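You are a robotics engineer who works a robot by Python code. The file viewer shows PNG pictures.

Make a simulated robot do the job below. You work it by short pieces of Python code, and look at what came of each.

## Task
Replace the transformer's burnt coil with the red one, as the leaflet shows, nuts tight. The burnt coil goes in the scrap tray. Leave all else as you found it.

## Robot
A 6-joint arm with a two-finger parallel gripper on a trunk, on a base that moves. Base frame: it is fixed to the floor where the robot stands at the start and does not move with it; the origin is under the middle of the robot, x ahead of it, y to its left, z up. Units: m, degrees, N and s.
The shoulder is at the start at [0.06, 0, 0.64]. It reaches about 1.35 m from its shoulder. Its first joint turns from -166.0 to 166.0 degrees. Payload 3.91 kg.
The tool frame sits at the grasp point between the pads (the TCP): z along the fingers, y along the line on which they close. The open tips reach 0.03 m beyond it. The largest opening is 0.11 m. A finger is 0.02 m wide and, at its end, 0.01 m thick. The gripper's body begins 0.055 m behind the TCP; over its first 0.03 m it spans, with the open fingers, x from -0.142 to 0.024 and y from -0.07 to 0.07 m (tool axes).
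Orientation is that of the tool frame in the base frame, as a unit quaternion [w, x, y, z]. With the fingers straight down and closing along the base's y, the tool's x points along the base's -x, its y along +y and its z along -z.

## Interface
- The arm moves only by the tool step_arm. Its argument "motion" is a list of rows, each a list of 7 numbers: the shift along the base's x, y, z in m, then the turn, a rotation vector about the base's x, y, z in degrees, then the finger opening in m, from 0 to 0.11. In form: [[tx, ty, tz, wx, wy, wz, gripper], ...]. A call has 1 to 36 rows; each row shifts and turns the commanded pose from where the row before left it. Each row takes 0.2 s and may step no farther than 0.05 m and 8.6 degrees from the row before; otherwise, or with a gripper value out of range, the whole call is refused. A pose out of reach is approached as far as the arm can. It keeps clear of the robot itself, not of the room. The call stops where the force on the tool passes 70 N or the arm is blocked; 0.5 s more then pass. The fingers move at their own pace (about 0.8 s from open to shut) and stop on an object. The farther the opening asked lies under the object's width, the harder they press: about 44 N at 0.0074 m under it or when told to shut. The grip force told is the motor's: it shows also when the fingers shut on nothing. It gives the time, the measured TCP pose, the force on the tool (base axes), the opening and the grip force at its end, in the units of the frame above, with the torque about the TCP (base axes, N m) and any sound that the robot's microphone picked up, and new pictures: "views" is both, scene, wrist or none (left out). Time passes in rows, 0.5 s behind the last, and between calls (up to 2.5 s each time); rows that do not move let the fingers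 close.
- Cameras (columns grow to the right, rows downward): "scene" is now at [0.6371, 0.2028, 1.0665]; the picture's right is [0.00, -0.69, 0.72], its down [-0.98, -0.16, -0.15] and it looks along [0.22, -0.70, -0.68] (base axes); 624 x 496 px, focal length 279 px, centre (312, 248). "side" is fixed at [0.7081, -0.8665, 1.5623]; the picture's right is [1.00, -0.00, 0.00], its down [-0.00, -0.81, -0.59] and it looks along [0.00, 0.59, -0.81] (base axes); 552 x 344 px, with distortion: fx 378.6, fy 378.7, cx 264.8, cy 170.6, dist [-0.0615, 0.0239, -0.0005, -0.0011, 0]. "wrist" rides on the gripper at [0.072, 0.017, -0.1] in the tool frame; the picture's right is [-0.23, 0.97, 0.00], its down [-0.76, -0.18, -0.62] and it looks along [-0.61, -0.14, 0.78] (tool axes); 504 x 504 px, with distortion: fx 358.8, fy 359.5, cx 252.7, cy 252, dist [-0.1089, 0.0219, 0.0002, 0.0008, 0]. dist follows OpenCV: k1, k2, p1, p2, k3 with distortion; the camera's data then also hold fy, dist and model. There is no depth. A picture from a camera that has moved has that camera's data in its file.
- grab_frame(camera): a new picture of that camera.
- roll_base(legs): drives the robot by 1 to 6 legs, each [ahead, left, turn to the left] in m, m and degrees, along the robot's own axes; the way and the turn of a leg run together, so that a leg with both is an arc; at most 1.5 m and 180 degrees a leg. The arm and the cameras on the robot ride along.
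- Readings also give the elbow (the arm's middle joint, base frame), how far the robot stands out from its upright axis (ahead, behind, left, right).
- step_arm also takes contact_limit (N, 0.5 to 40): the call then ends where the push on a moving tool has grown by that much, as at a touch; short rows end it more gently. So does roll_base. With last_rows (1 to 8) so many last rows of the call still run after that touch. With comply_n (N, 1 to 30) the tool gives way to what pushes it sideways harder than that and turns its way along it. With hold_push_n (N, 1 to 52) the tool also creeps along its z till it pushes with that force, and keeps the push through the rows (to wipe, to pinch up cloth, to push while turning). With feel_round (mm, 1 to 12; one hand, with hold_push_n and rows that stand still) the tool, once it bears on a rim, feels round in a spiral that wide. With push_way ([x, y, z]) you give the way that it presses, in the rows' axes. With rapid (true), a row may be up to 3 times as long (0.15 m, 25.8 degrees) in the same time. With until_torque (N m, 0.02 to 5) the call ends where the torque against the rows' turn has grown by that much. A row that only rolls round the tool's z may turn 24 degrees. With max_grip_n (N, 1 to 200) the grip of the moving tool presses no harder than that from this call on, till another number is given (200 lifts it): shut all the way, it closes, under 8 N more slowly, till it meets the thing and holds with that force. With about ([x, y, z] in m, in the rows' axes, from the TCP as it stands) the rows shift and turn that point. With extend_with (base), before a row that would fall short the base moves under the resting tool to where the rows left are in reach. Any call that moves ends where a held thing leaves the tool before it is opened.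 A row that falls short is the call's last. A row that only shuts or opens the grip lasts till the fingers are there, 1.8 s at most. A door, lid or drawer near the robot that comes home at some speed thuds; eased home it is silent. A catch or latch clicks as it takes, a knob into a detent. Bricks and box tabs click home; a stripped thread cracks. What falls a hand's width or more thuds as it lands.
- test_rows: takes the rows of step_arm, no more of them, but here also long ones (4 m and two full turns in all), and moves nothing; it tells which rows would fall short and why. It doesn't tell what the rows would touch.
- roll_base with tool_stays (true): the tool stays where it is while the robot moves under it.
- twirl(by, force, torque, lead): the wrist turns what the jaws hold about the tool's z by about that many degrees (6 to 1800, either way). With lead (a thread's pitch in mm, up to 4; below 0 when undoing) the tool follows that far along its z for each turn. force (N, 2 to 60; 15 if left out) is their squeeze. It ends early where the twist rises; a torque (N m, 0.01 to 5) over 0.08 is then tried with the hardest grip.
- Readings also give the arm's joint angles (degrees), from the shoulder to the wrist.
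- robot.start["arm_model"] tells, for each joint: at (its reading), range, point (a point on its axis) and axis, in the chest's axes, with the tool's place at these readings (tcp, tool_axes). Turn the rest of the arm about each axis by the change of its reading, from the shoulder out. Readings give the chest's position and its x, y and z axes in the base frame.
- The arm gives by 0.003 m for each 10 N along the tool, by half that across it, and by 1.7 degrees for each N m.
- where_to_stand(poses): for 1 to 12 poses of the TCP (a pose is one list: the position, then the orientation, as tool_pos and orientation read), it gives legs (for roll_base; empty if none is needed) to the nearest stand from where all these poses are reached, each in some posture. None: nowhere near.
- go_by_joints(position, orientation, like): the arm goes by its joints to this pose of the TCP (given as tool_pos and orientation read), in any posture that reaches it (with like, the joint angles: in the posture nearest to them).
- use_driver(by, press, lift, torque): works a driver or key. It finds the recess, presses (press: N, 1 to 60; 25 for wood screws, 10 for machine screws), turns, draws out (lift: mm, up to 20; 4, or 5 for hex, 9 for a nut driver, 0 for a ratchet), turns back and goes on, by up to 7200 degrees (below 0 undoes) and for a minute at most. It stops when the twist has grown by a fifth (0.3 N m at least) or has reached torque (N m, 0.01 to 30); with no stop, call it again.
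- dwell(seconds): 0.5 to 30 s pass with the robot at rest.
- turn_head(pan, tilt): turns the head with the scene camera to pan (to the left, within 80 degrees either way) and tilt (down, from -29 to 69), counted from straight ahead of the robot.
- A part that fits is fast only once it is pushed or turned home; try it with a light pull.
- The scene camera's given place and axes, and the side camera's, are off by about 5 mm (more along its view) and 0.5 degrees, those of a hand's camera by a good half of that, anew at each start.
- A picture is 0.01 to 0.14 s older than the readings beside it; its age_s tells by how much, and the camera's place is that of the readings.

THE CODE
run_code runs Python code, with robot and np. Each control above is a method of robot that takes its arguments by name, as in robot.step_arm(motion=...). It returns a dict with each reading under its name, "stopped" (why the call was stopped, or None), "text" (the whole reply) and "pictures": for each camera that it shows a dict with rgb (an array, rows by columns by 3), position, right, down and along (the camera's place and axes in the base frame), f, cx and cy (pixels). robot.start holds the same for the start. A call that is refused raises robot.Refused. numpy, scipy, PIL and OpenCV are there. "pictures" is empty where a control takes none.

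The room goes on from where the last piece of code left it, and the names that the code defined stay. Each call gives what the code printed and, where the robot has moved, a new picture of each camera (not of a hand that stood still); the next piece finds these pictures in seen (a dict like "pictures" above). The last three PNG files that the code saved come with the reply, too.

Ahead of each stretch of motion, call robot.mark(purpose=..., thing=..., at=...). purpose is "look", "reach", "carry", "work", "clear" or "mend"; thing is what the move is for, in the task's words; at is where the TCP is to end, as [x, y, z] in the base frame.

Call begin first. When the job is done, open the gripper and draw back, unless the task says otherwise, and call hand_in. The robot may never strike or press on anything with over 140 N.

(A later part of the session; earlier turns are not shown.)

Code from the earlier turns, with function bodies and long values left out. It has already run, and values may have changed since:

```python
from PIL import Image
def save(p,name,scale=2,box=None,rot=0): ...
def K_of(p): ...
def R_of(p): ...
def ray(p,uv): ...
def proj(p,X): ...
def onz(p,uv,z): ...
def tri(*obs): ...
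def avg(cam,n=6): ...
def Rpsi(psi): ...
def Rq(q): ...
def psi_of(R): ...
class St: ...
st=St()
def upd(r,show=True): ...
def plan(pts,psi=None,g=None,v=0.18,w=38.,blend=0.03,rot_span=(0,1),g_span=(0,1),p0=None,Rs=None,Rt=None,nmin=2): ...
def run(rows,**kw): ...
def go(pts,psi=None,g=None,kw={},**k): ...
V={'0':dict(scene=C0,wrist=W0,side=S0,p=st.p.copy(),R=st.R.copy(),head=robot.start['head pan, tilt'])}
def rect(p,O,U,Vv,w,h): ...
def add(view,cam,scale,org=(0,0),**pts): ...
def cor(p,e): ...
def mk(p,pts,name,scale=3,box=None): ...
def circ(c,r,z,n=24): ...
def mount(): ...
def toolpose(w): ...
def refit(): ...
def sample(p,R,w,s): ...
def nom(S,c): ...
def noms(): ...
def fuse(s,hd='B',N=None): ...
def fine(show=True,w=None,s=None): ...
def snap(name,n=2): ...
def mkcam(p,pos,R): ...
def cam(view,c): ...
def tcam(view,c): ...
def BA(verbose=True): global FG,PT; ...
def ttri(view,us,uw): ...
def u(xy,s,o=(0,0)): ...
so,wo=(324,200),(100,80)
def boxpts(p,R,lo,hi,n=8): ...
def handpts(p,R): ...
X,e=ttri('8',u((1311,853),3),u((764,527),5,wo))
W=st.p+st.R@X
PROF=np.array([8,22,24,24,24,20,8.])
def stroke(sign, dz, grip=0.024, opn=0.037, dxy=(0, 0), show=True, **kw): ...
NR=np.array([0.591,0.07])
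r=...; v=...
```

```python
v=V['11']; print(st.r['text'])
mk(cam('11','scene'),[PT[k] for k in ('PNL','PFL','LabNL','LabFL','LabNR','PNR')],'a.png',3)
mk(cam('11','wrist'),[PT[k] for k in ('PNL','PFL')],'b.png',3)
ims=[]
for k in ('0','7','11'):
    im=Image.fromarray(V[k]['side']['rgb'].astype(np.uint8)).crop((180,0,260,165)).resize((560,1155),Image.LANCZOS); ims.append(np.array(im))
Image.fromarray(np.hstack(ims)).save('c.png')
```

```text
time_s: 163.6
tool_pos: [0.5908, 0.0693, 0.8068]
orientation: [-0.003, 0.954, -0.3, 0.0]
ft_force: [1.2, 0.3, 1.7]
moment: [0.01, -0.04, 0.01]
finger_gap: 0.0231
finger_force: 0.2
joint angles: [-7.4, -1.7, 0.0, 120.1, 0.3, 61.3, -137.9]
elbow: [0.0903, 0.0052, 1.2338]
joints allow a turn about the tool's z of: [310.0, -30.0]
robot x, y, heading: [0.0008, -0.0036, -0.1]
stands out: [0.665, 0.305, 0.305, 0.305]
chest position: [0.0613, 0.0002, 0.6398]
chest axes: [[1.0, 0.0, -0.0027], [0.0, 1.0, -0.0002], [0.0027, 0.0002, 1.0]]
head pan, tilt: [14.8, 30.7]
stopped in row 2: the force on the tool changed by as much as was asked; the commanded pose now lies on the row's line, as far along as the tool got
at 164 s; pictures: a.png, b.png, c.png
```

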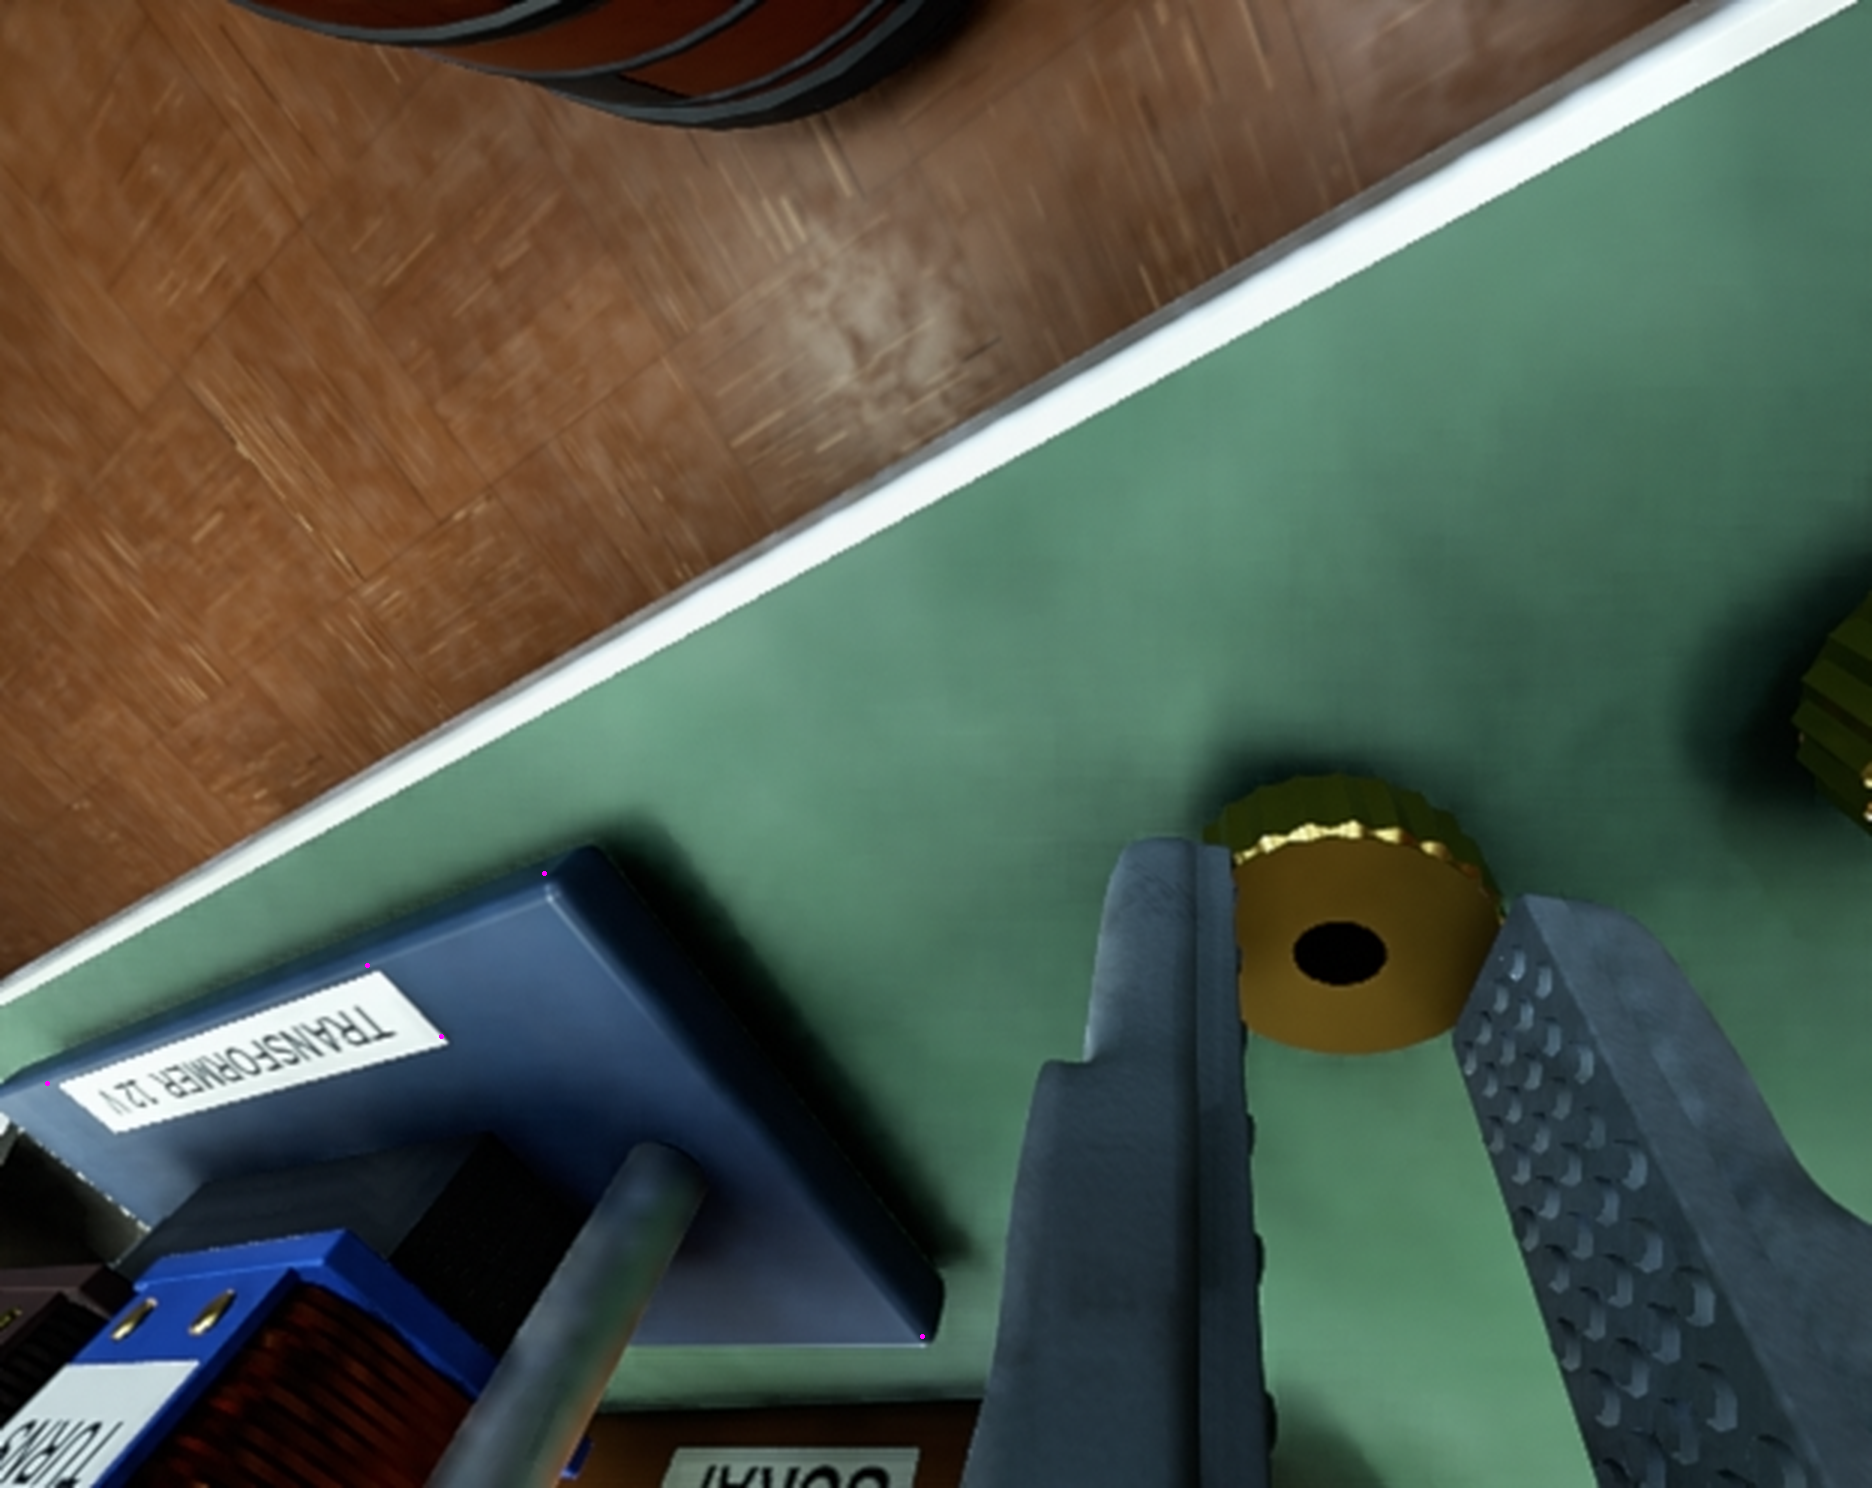

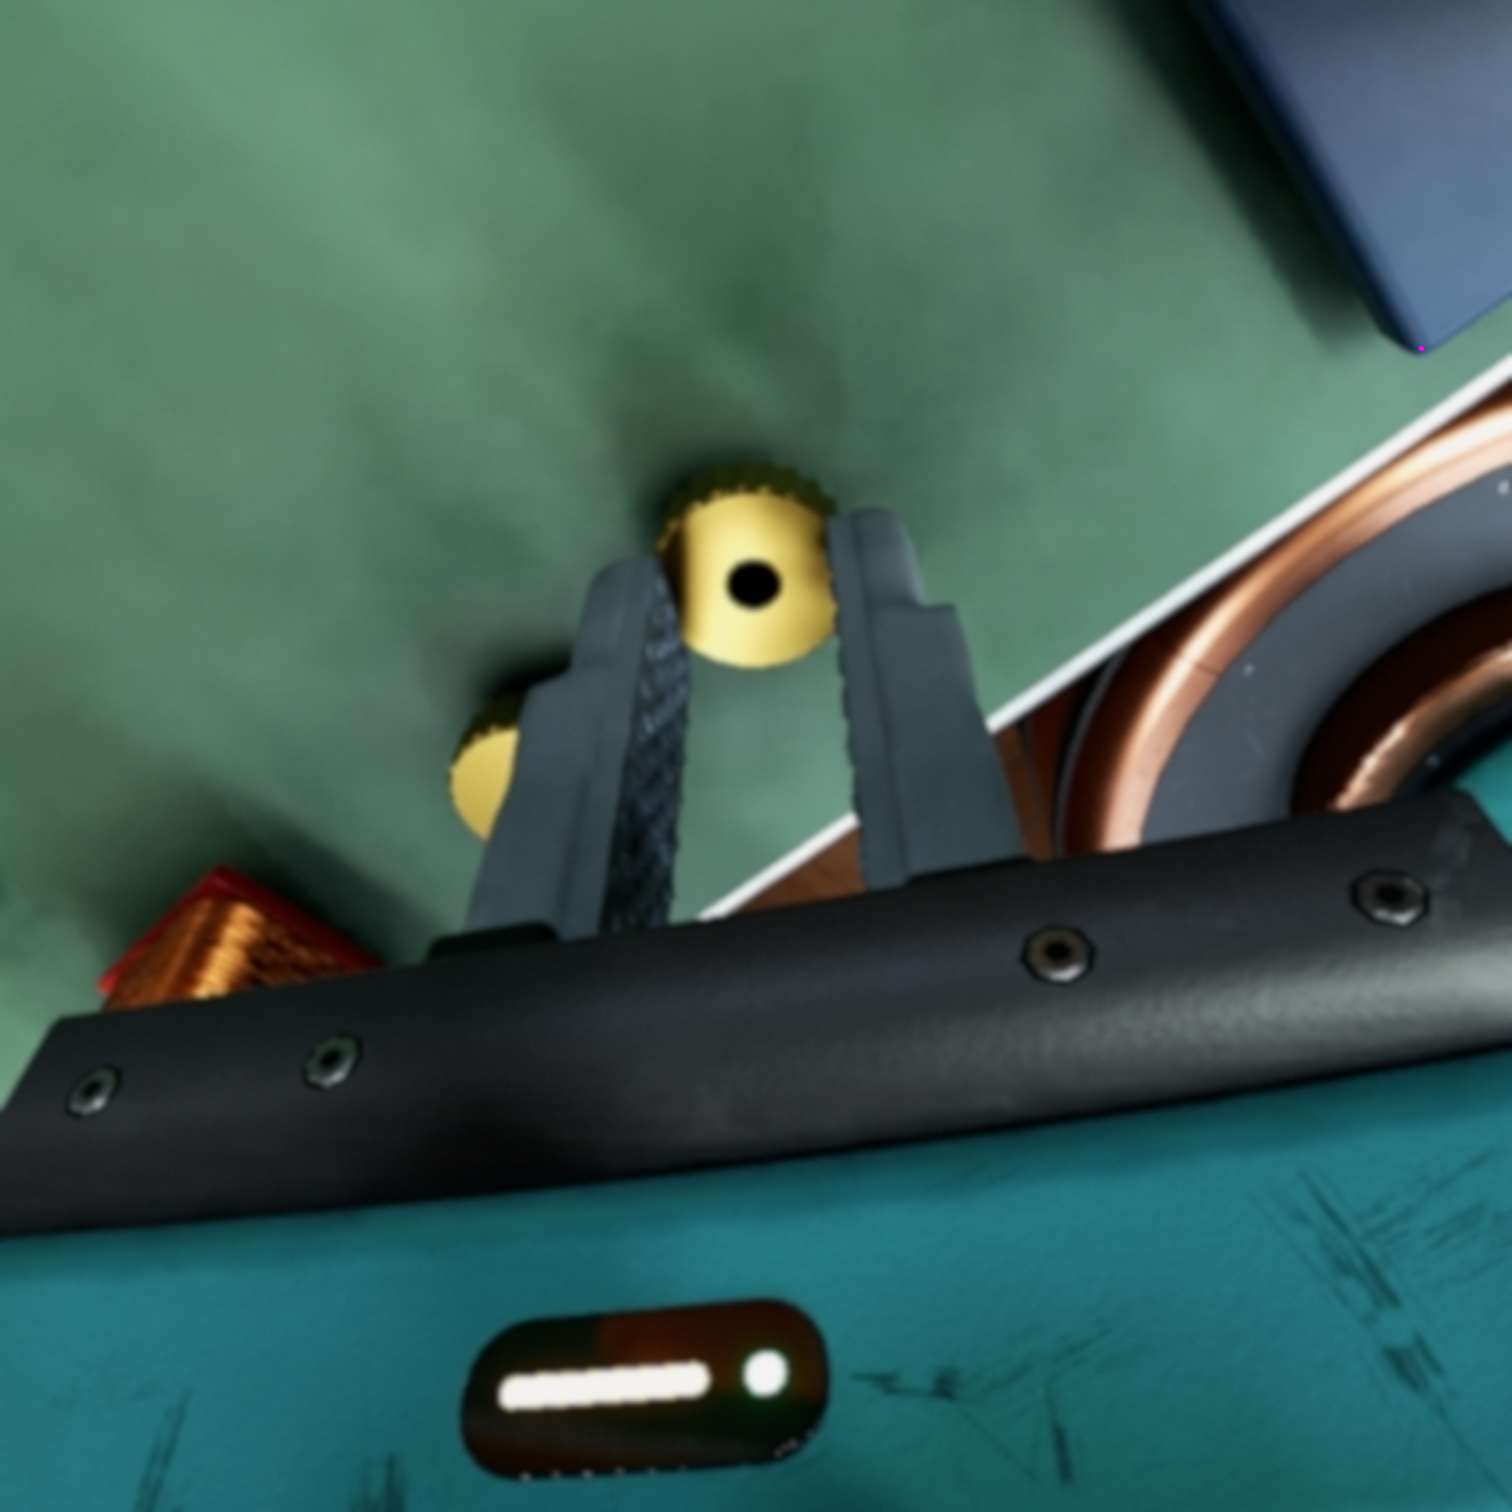

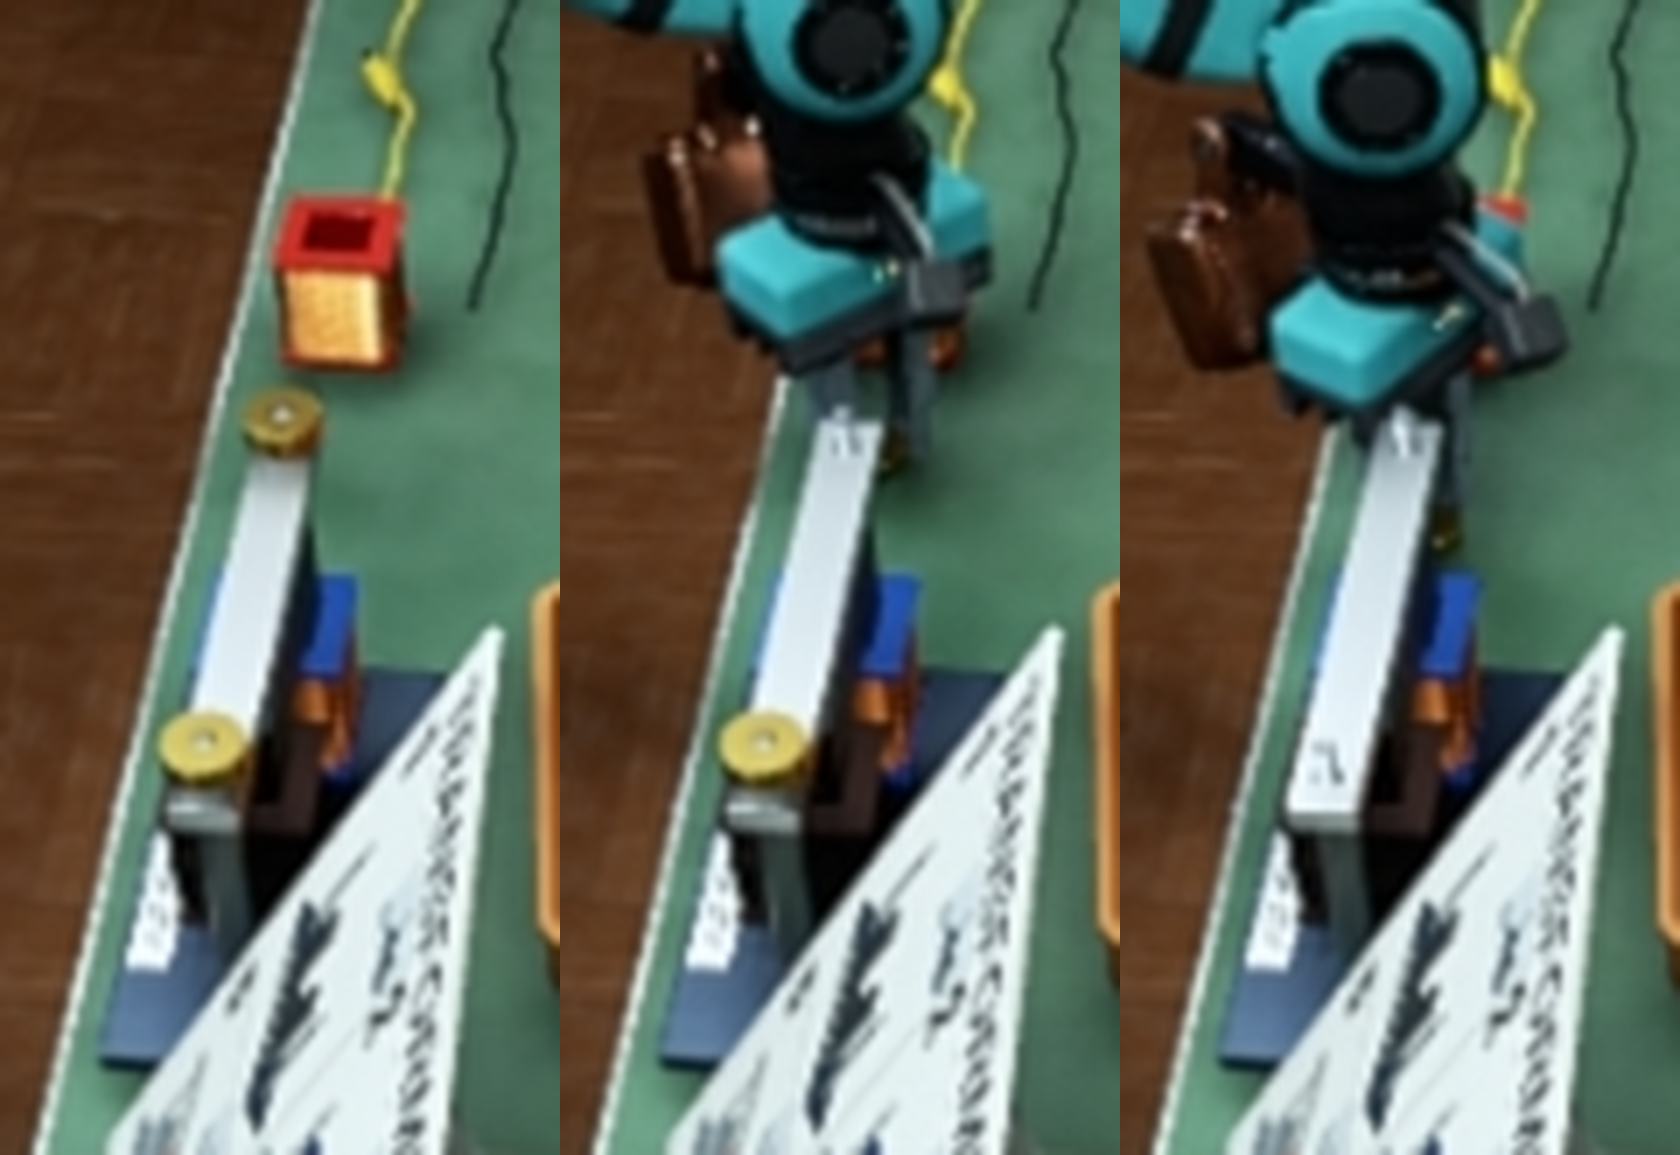

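```python
add('11','scene',3,LabNL=(378,970),LabFL=(448,1043),LabNR=(60,1084),LabFR=(116,1132),nutR=(1340,953))
add('11','wrist',3,nutR=(754,584))
add('9','scene',5,so,studR=(658,743),nut9=(663,762)); add('9','wrist',5,wo,studR=(761,671),nut9=(761,676),KTFR=(459,310),PNR=(1090,300),leafBL=(1213,108),BTFR=(47,735))
add('7','scene',1,nutL=(456.2,346.8)); add('7','wrist',1,nutL=(252.2,213.2)); add('8','scene',3,nutL=(80,78))
BA(); fine()
SL,SR=PT['studL'][:2],PT['studR'][:2]; MID=(SL+SR)/2; PSI=np.degrees(np.arctan2(*(SL-SR)[::-1])); print(MID,PSI,np.linalg.norm(SL-SR))
robot.mark(purpose='reach',thing='clamp bar',at=[*map(float,MID),0.927])
p=st.p
go([[p[0],p[1],0.985],[MID[0],MID[1],0.985],[MID[0],MID[1],0.932]],psi=PSI,g=0.04,blend=[0.06,0.035],rot_span=(0.35,0.95),g_span=(0.03,0.4),w=42)
v=snap('12')
mk(cam('12','scene'),[PT['studL'],PT['studR']],'a.png',3); mk(cam('12','wrist'),[PT['studL'],PT['studR']],'b.png',3)
```

```text
scene [ 1.1178  1.4026 -0.0865] [ 0.1149  0.116  -0.1667] sd [0.2696 0.428  0.649 ]
wrist [  0.3638   2.3036 -11.4293] [ 0.2048 -0.1229  0.0856] sd [0.2624 0.5577 0.7076]
side [-3.1051  2.9677  6.1097] [-0.1889  0.5711  0.1487] sd [2.6423 2.66   3.6003]
finger [0.0095 0.0011 0.0287] mounts [ 0.0771  0.0183 -0.1107] [-0.0574  0.0226 -0.0407]
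rms 0.5213997461008433 finger res [ 0.1  1.3  3.1  0.9  1.1  0.9  0.4 -1.3 -0.3 -1.4  1.2 -2.   0.5 -1.6
  0.2  0.2  0.6 -0.   3.7 -0.9  3.6 -2.5  0.6  1.3 -1.4  0.9 -0.1  0.8
  1.2 -0.8 -0.6 -2.2  0.8 -0.9]
  big ('0', 'scene', 'RTFR') [0.3341 2.0916]
  big ('1', 'wrist', 'KTNL') [ 1.1719 -0.705 ]
  big ('3', 'scene', 'PFL') [0.349  1.4928]
  big ('3', 'wrist', 'KTNL') [-0.0803  1.9351]
  big ('6', 'scene', 'BarNL') [-0.6856 -1.1962]
  big ('6', 'wrist', 'PFL') [-1.5542 -0.8002]
  big ('6', 'wrist', 'BTFL') [-2.0504 -0.9455]
  big ('6', 'wrist', 'BBFL') [-1.7259 -0.1878]
  big ('6', 'wrist', 'RTFR') [-0.7477 -1.5543]
  big ('8', 'wrist', 'studR') [2.4689 0.1045]
BBFL [ 0.6263 -0.0647  0.8078] [0.3 0.3 0.9]
BTFL [ 0.6263 -0.0637  0.8612] [0.2 0.2 0.8]
BTFR [ 0.6216 -0.1197  0.8623] [0.2 0.3 0.8]
BTNL [ 0.5716 -0.0598  0.8623] [0.3 0.2 1. ]
BTNR [ 0.5672 -0.1156  0.8619] [0.3 0.4 1. ]
BarBFL [ 0.6144 -0.0274  0.8979] [0.3 0.4 1.1]
BarBNL [ 0.5907 -0.0262  0.8973] [0.3 0.3 0.8]
BarFL [ 0.6141 -0.0277  0.9065] [0.3 0.4 1. ]
BarNL [ 0.5909 -0.0259  0.9065] [0.2 0.2 0.8]
KTFR [ 0.6147 -0.2002  0.8612] [0.3 0.3 1. ]
KTNL [ 0.5638 -0.1411  0.8621] [0.4 0.3 1. ]
KTNR [ 0.5597 -0.1967  0.8605] [0.3 0.4 0.9]
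LabFL [ 0.5646 -0.0623  0.7773] [0.2 0.3 0.9]
LabFR [ 0.5526 -0.1925  0.7772] [0.4 1.  1. ]
LabNL [ 0.5482 -0.0609  0.7772] [0.3 0.3 0.9]
LabNR [ 0.5368 -0.1909  0.7771] [0.3 0.7 1. ]
PFL [ 0.6552 -0.0268  0.7764] [0.3 0.3 1.1]
PNL [ 0.5493 -0.0177  0.7747] [0.3 0.3 1. ]
PNR [ 0.5309 -0.2333  0.7754] [0.4 0.4 1. ]
RTFL [0.6315 0.253  0.8178] [0.5 0.6 1. ]
RTFR [0.6262 0.1978 0.8182] [0.5 0.5 1.2]
RTNL [0.5777 0.2586 0.8188] [0.6 0.5 1.2]
RTNR [0.5715 0.2037 0.8181] [0.6 0.6 1.3]
YT [ 0.9202 -0.2159  0.8185] [1.2 0.9 1.3]
blackw [0.6615 0.2389 0.7687] [0.7 2.1 2.1]
bluew [0.7779 0.2278 0.7706] [2.6 3.7 3.4]
foot [ 0.7279 -0.2786  0.7653] [0.8 1.2 1.3]
foot2 [0.8452 0.1497 0.7655] [1.4 0.7 2. ]
leafBL [ 0.5372 -0.2655  0.7687] [0.4 0.5 1.1]
leafBR [ 0.5104 -0.6838  0.7674] [1.2 2.1 2.1]
leafTL [ 0.6857 -0.2735  1.0248] [0.8 1.9 1.1]
leafTR [ 0.6608 -0.6942  1.0237] [1.3 2.  1.8]
nut9 [ 0.5857 -0.2172  0.9248] [0.3 0.3 0.8]
nutL [0.5935 0.1252 0.7787] [0.3 0.4 0.8]
nutR [0.5921 0.069  0.7792] [0.4 0.4 0.9]
redw [0.7184 0.2188 0.7673] [0.6 0.7 1.2]
studL [ 0.6011 -0.0424  0.923 ] [0.2 0.2 0.8]
studR [ 0.5856 -0.2172  0.9236] [0.2 0.3 0.8]
   fine [0.5906 0.0695 0.8066] psi 145.11 [ 0.0016  0.0052 -1.    ]
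[ 0.5934 -0.1298] 84.91971582467313 0.17550702715715447
t 167.1 pos [ 0.5954 -0.1289  0.9322] psi 84.97 z [-0.0002 -0.0057 -1.    ] F [0.8, -0.3, -0.9] M [-0.01, 0.02, 0.01] gap 0.0396 gf 0.1 stopped None
    {"joints allow a turn about the tool's z of": [270.0, -70.0]}
   fine [ 0.5954 -0.1287  0.9325] psi 84.98 [ 0.0003 -0.0044 -1.    ]
at 167 s; pictures: scene, wrist, side, a.png, b.png
```

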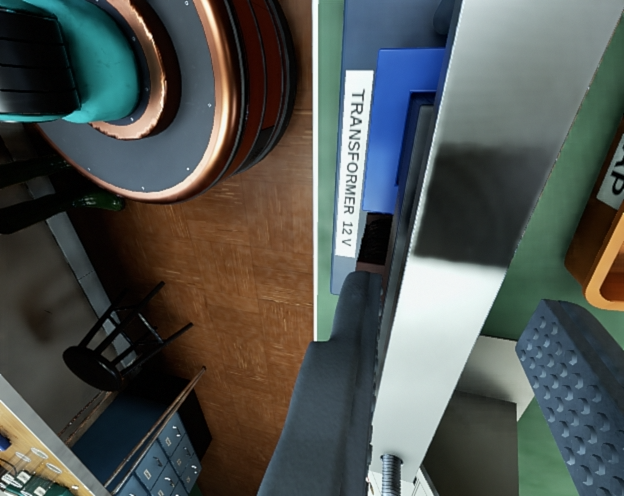

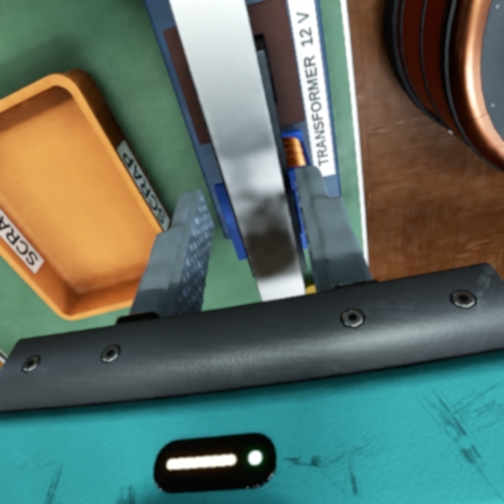

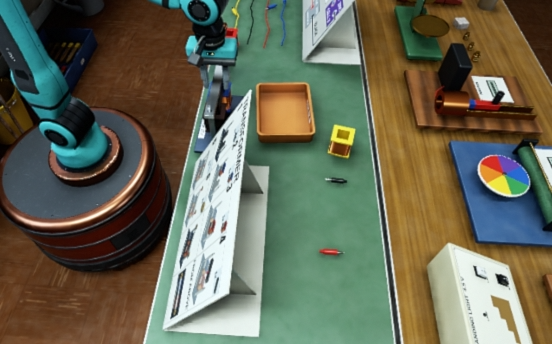

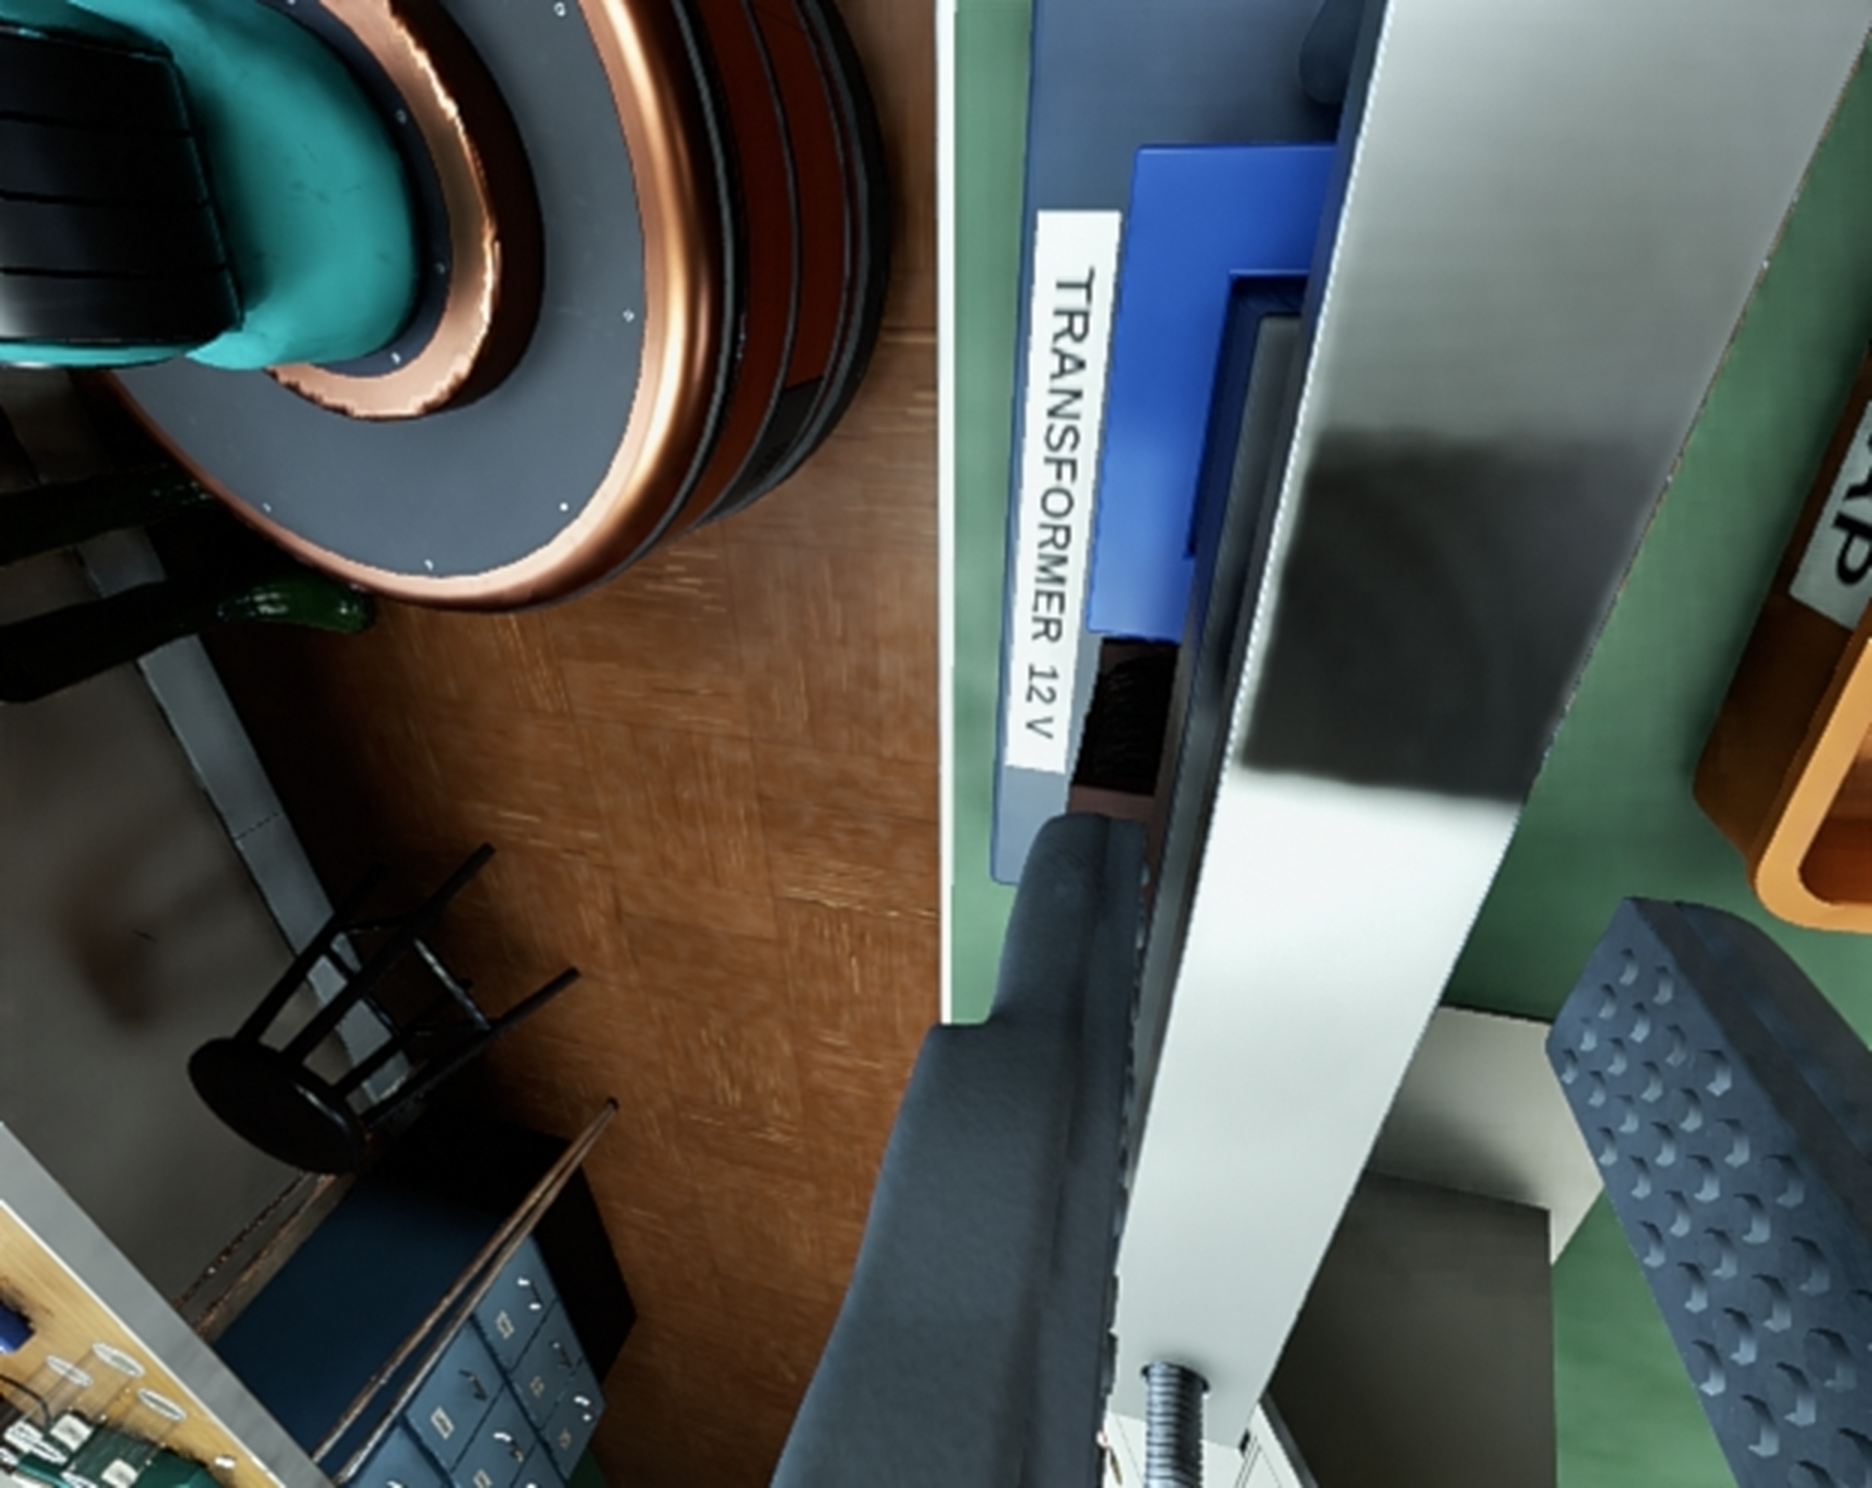

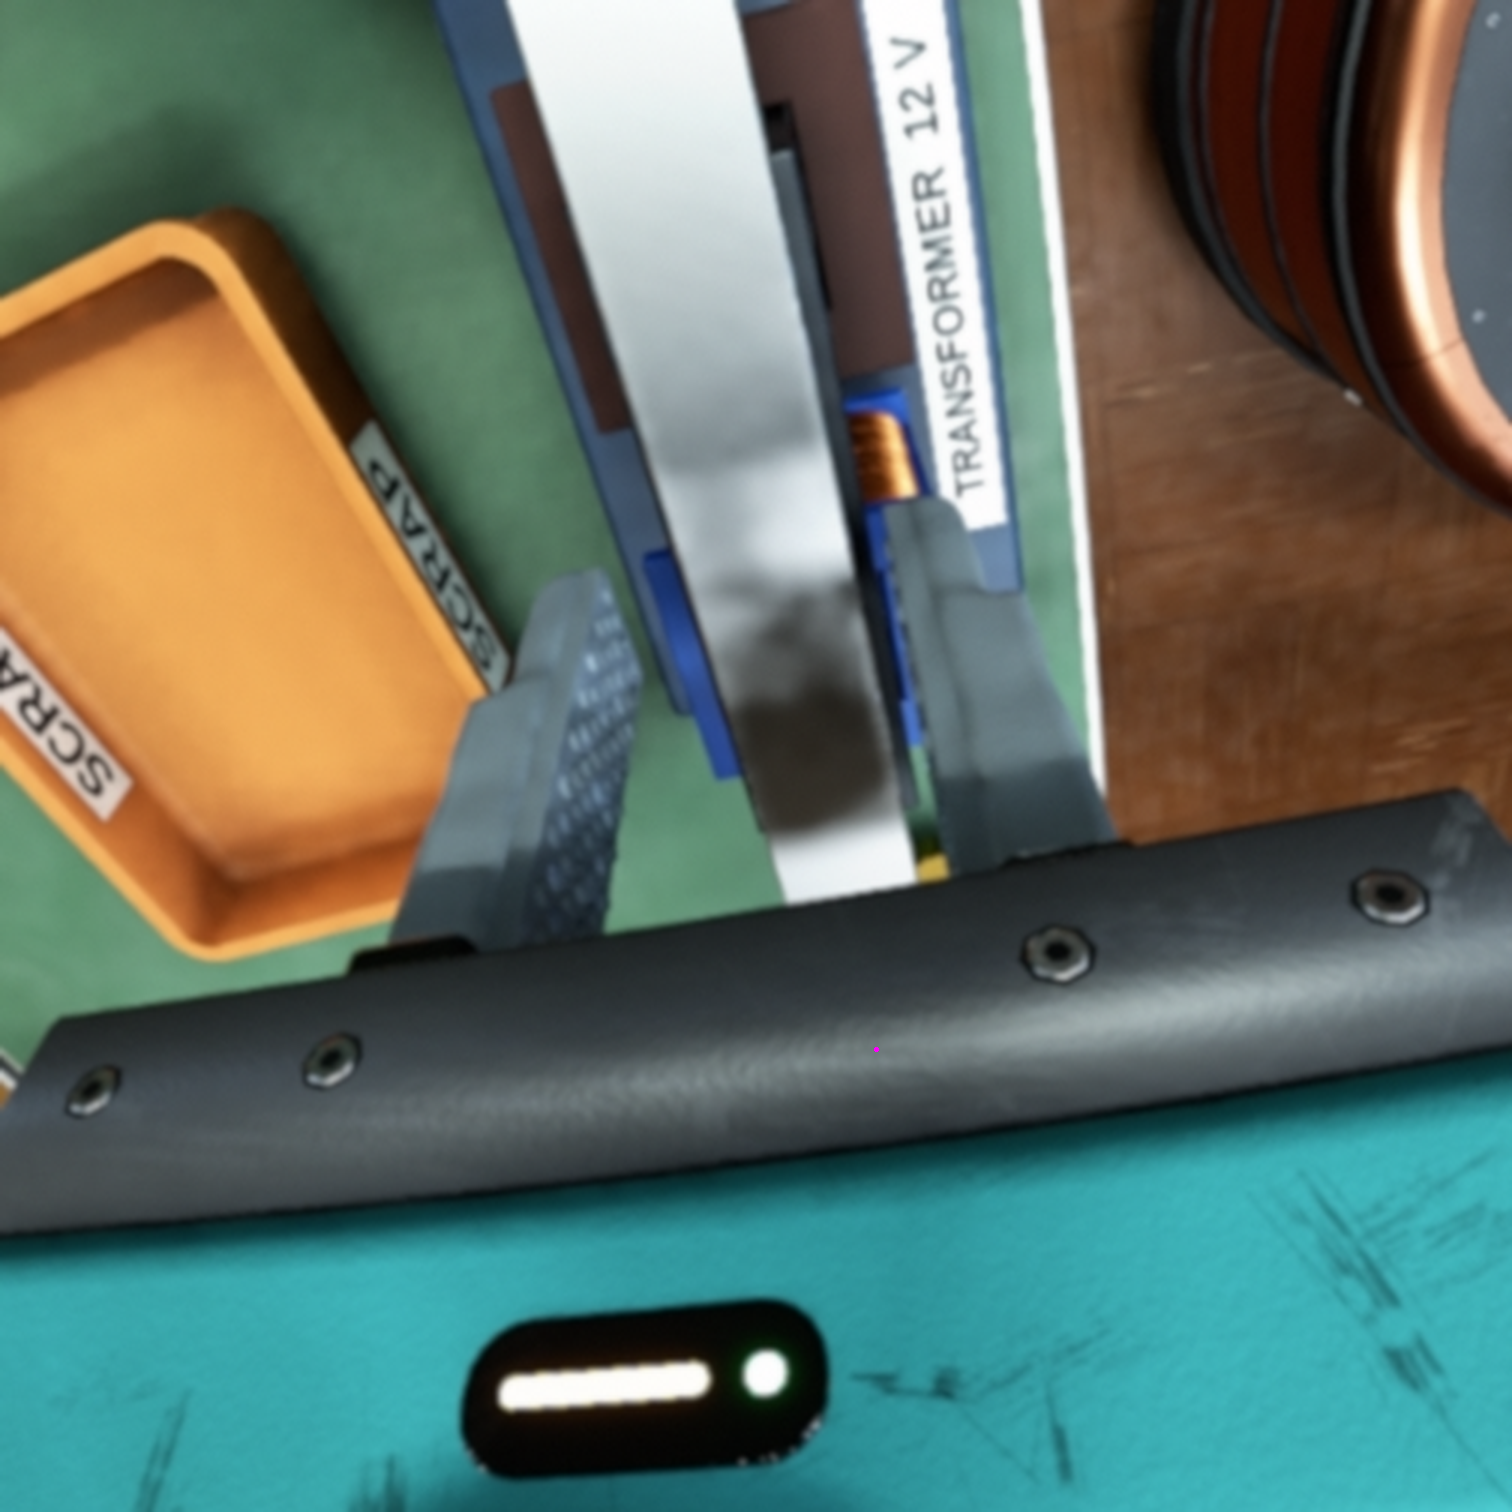

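```python
for c,uvs in (('scene',[(1392,0),(1116,1250),(1862,0),(1250,1420)]),('wrist',[(737,0),(917,880),(507,0),(788,900)])):
    print(c,[onz(tcam('12',c),u(q,3),0.026)[:2] for q in uvs])
go([[MID[0],MID[1],0.928]],psi=PSI,g=0.034); fine()
run([[0,0,0,0,0,0,0.014]])
v=snap('13')
mk(cam('13','scene'),[],'a.png',3); mk(cam('13','wrist'),[],'b.png',3)
```

```text
scene [array([-0.0697,  0.0135]), array([0.0589, 0.0144]), array([-0.0686, -0.0091]), array([ 0.0938, -0.0094])]
wrist [array([0.0735, 0.0149]), array([-0.062 ,  0.0145]), array([ 0.0796, -0.0093]), array([-0.0617, -0.009 ])]
t 167.9 pos [ 0.5934 -0.1315  0.9283] psi 85.06 z [ 0.0017  0.007  -1.    ] F [-0.4, 0.6, 0.0] M [-0.01, -0.03, 0.0] gap 0.0342 gf 0.0 stopped None
    {"joints allow a turn about the tool's z of": [270.0, -70.0]}
   fine [ 0.5927 -0.1309  0.9284] psi 85.03 [ 0.0002  0.0054 -1.    ]
t 168.4 pos [ 0.5933 -0.1317  0.9281] psi 85.06 z [ 0.0017  0.007  -1.    ] F [0.2, 0.6, 1.0] M [0.05, 0.01, 0.02] gap 0.0234 gf 39.2 stopped None
    {'mean force': [0.26, -0.15, 0.53], "joints allow a turn about the tool's z of": [270.0, -70.0]}
   fine [ 0.5926 -0.1311  0.9282] psi 85.03 [ 0.0001  0.0055 -1.    ]
at 168 s; pictures: scene, wrist, side, a.png, b.png
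```

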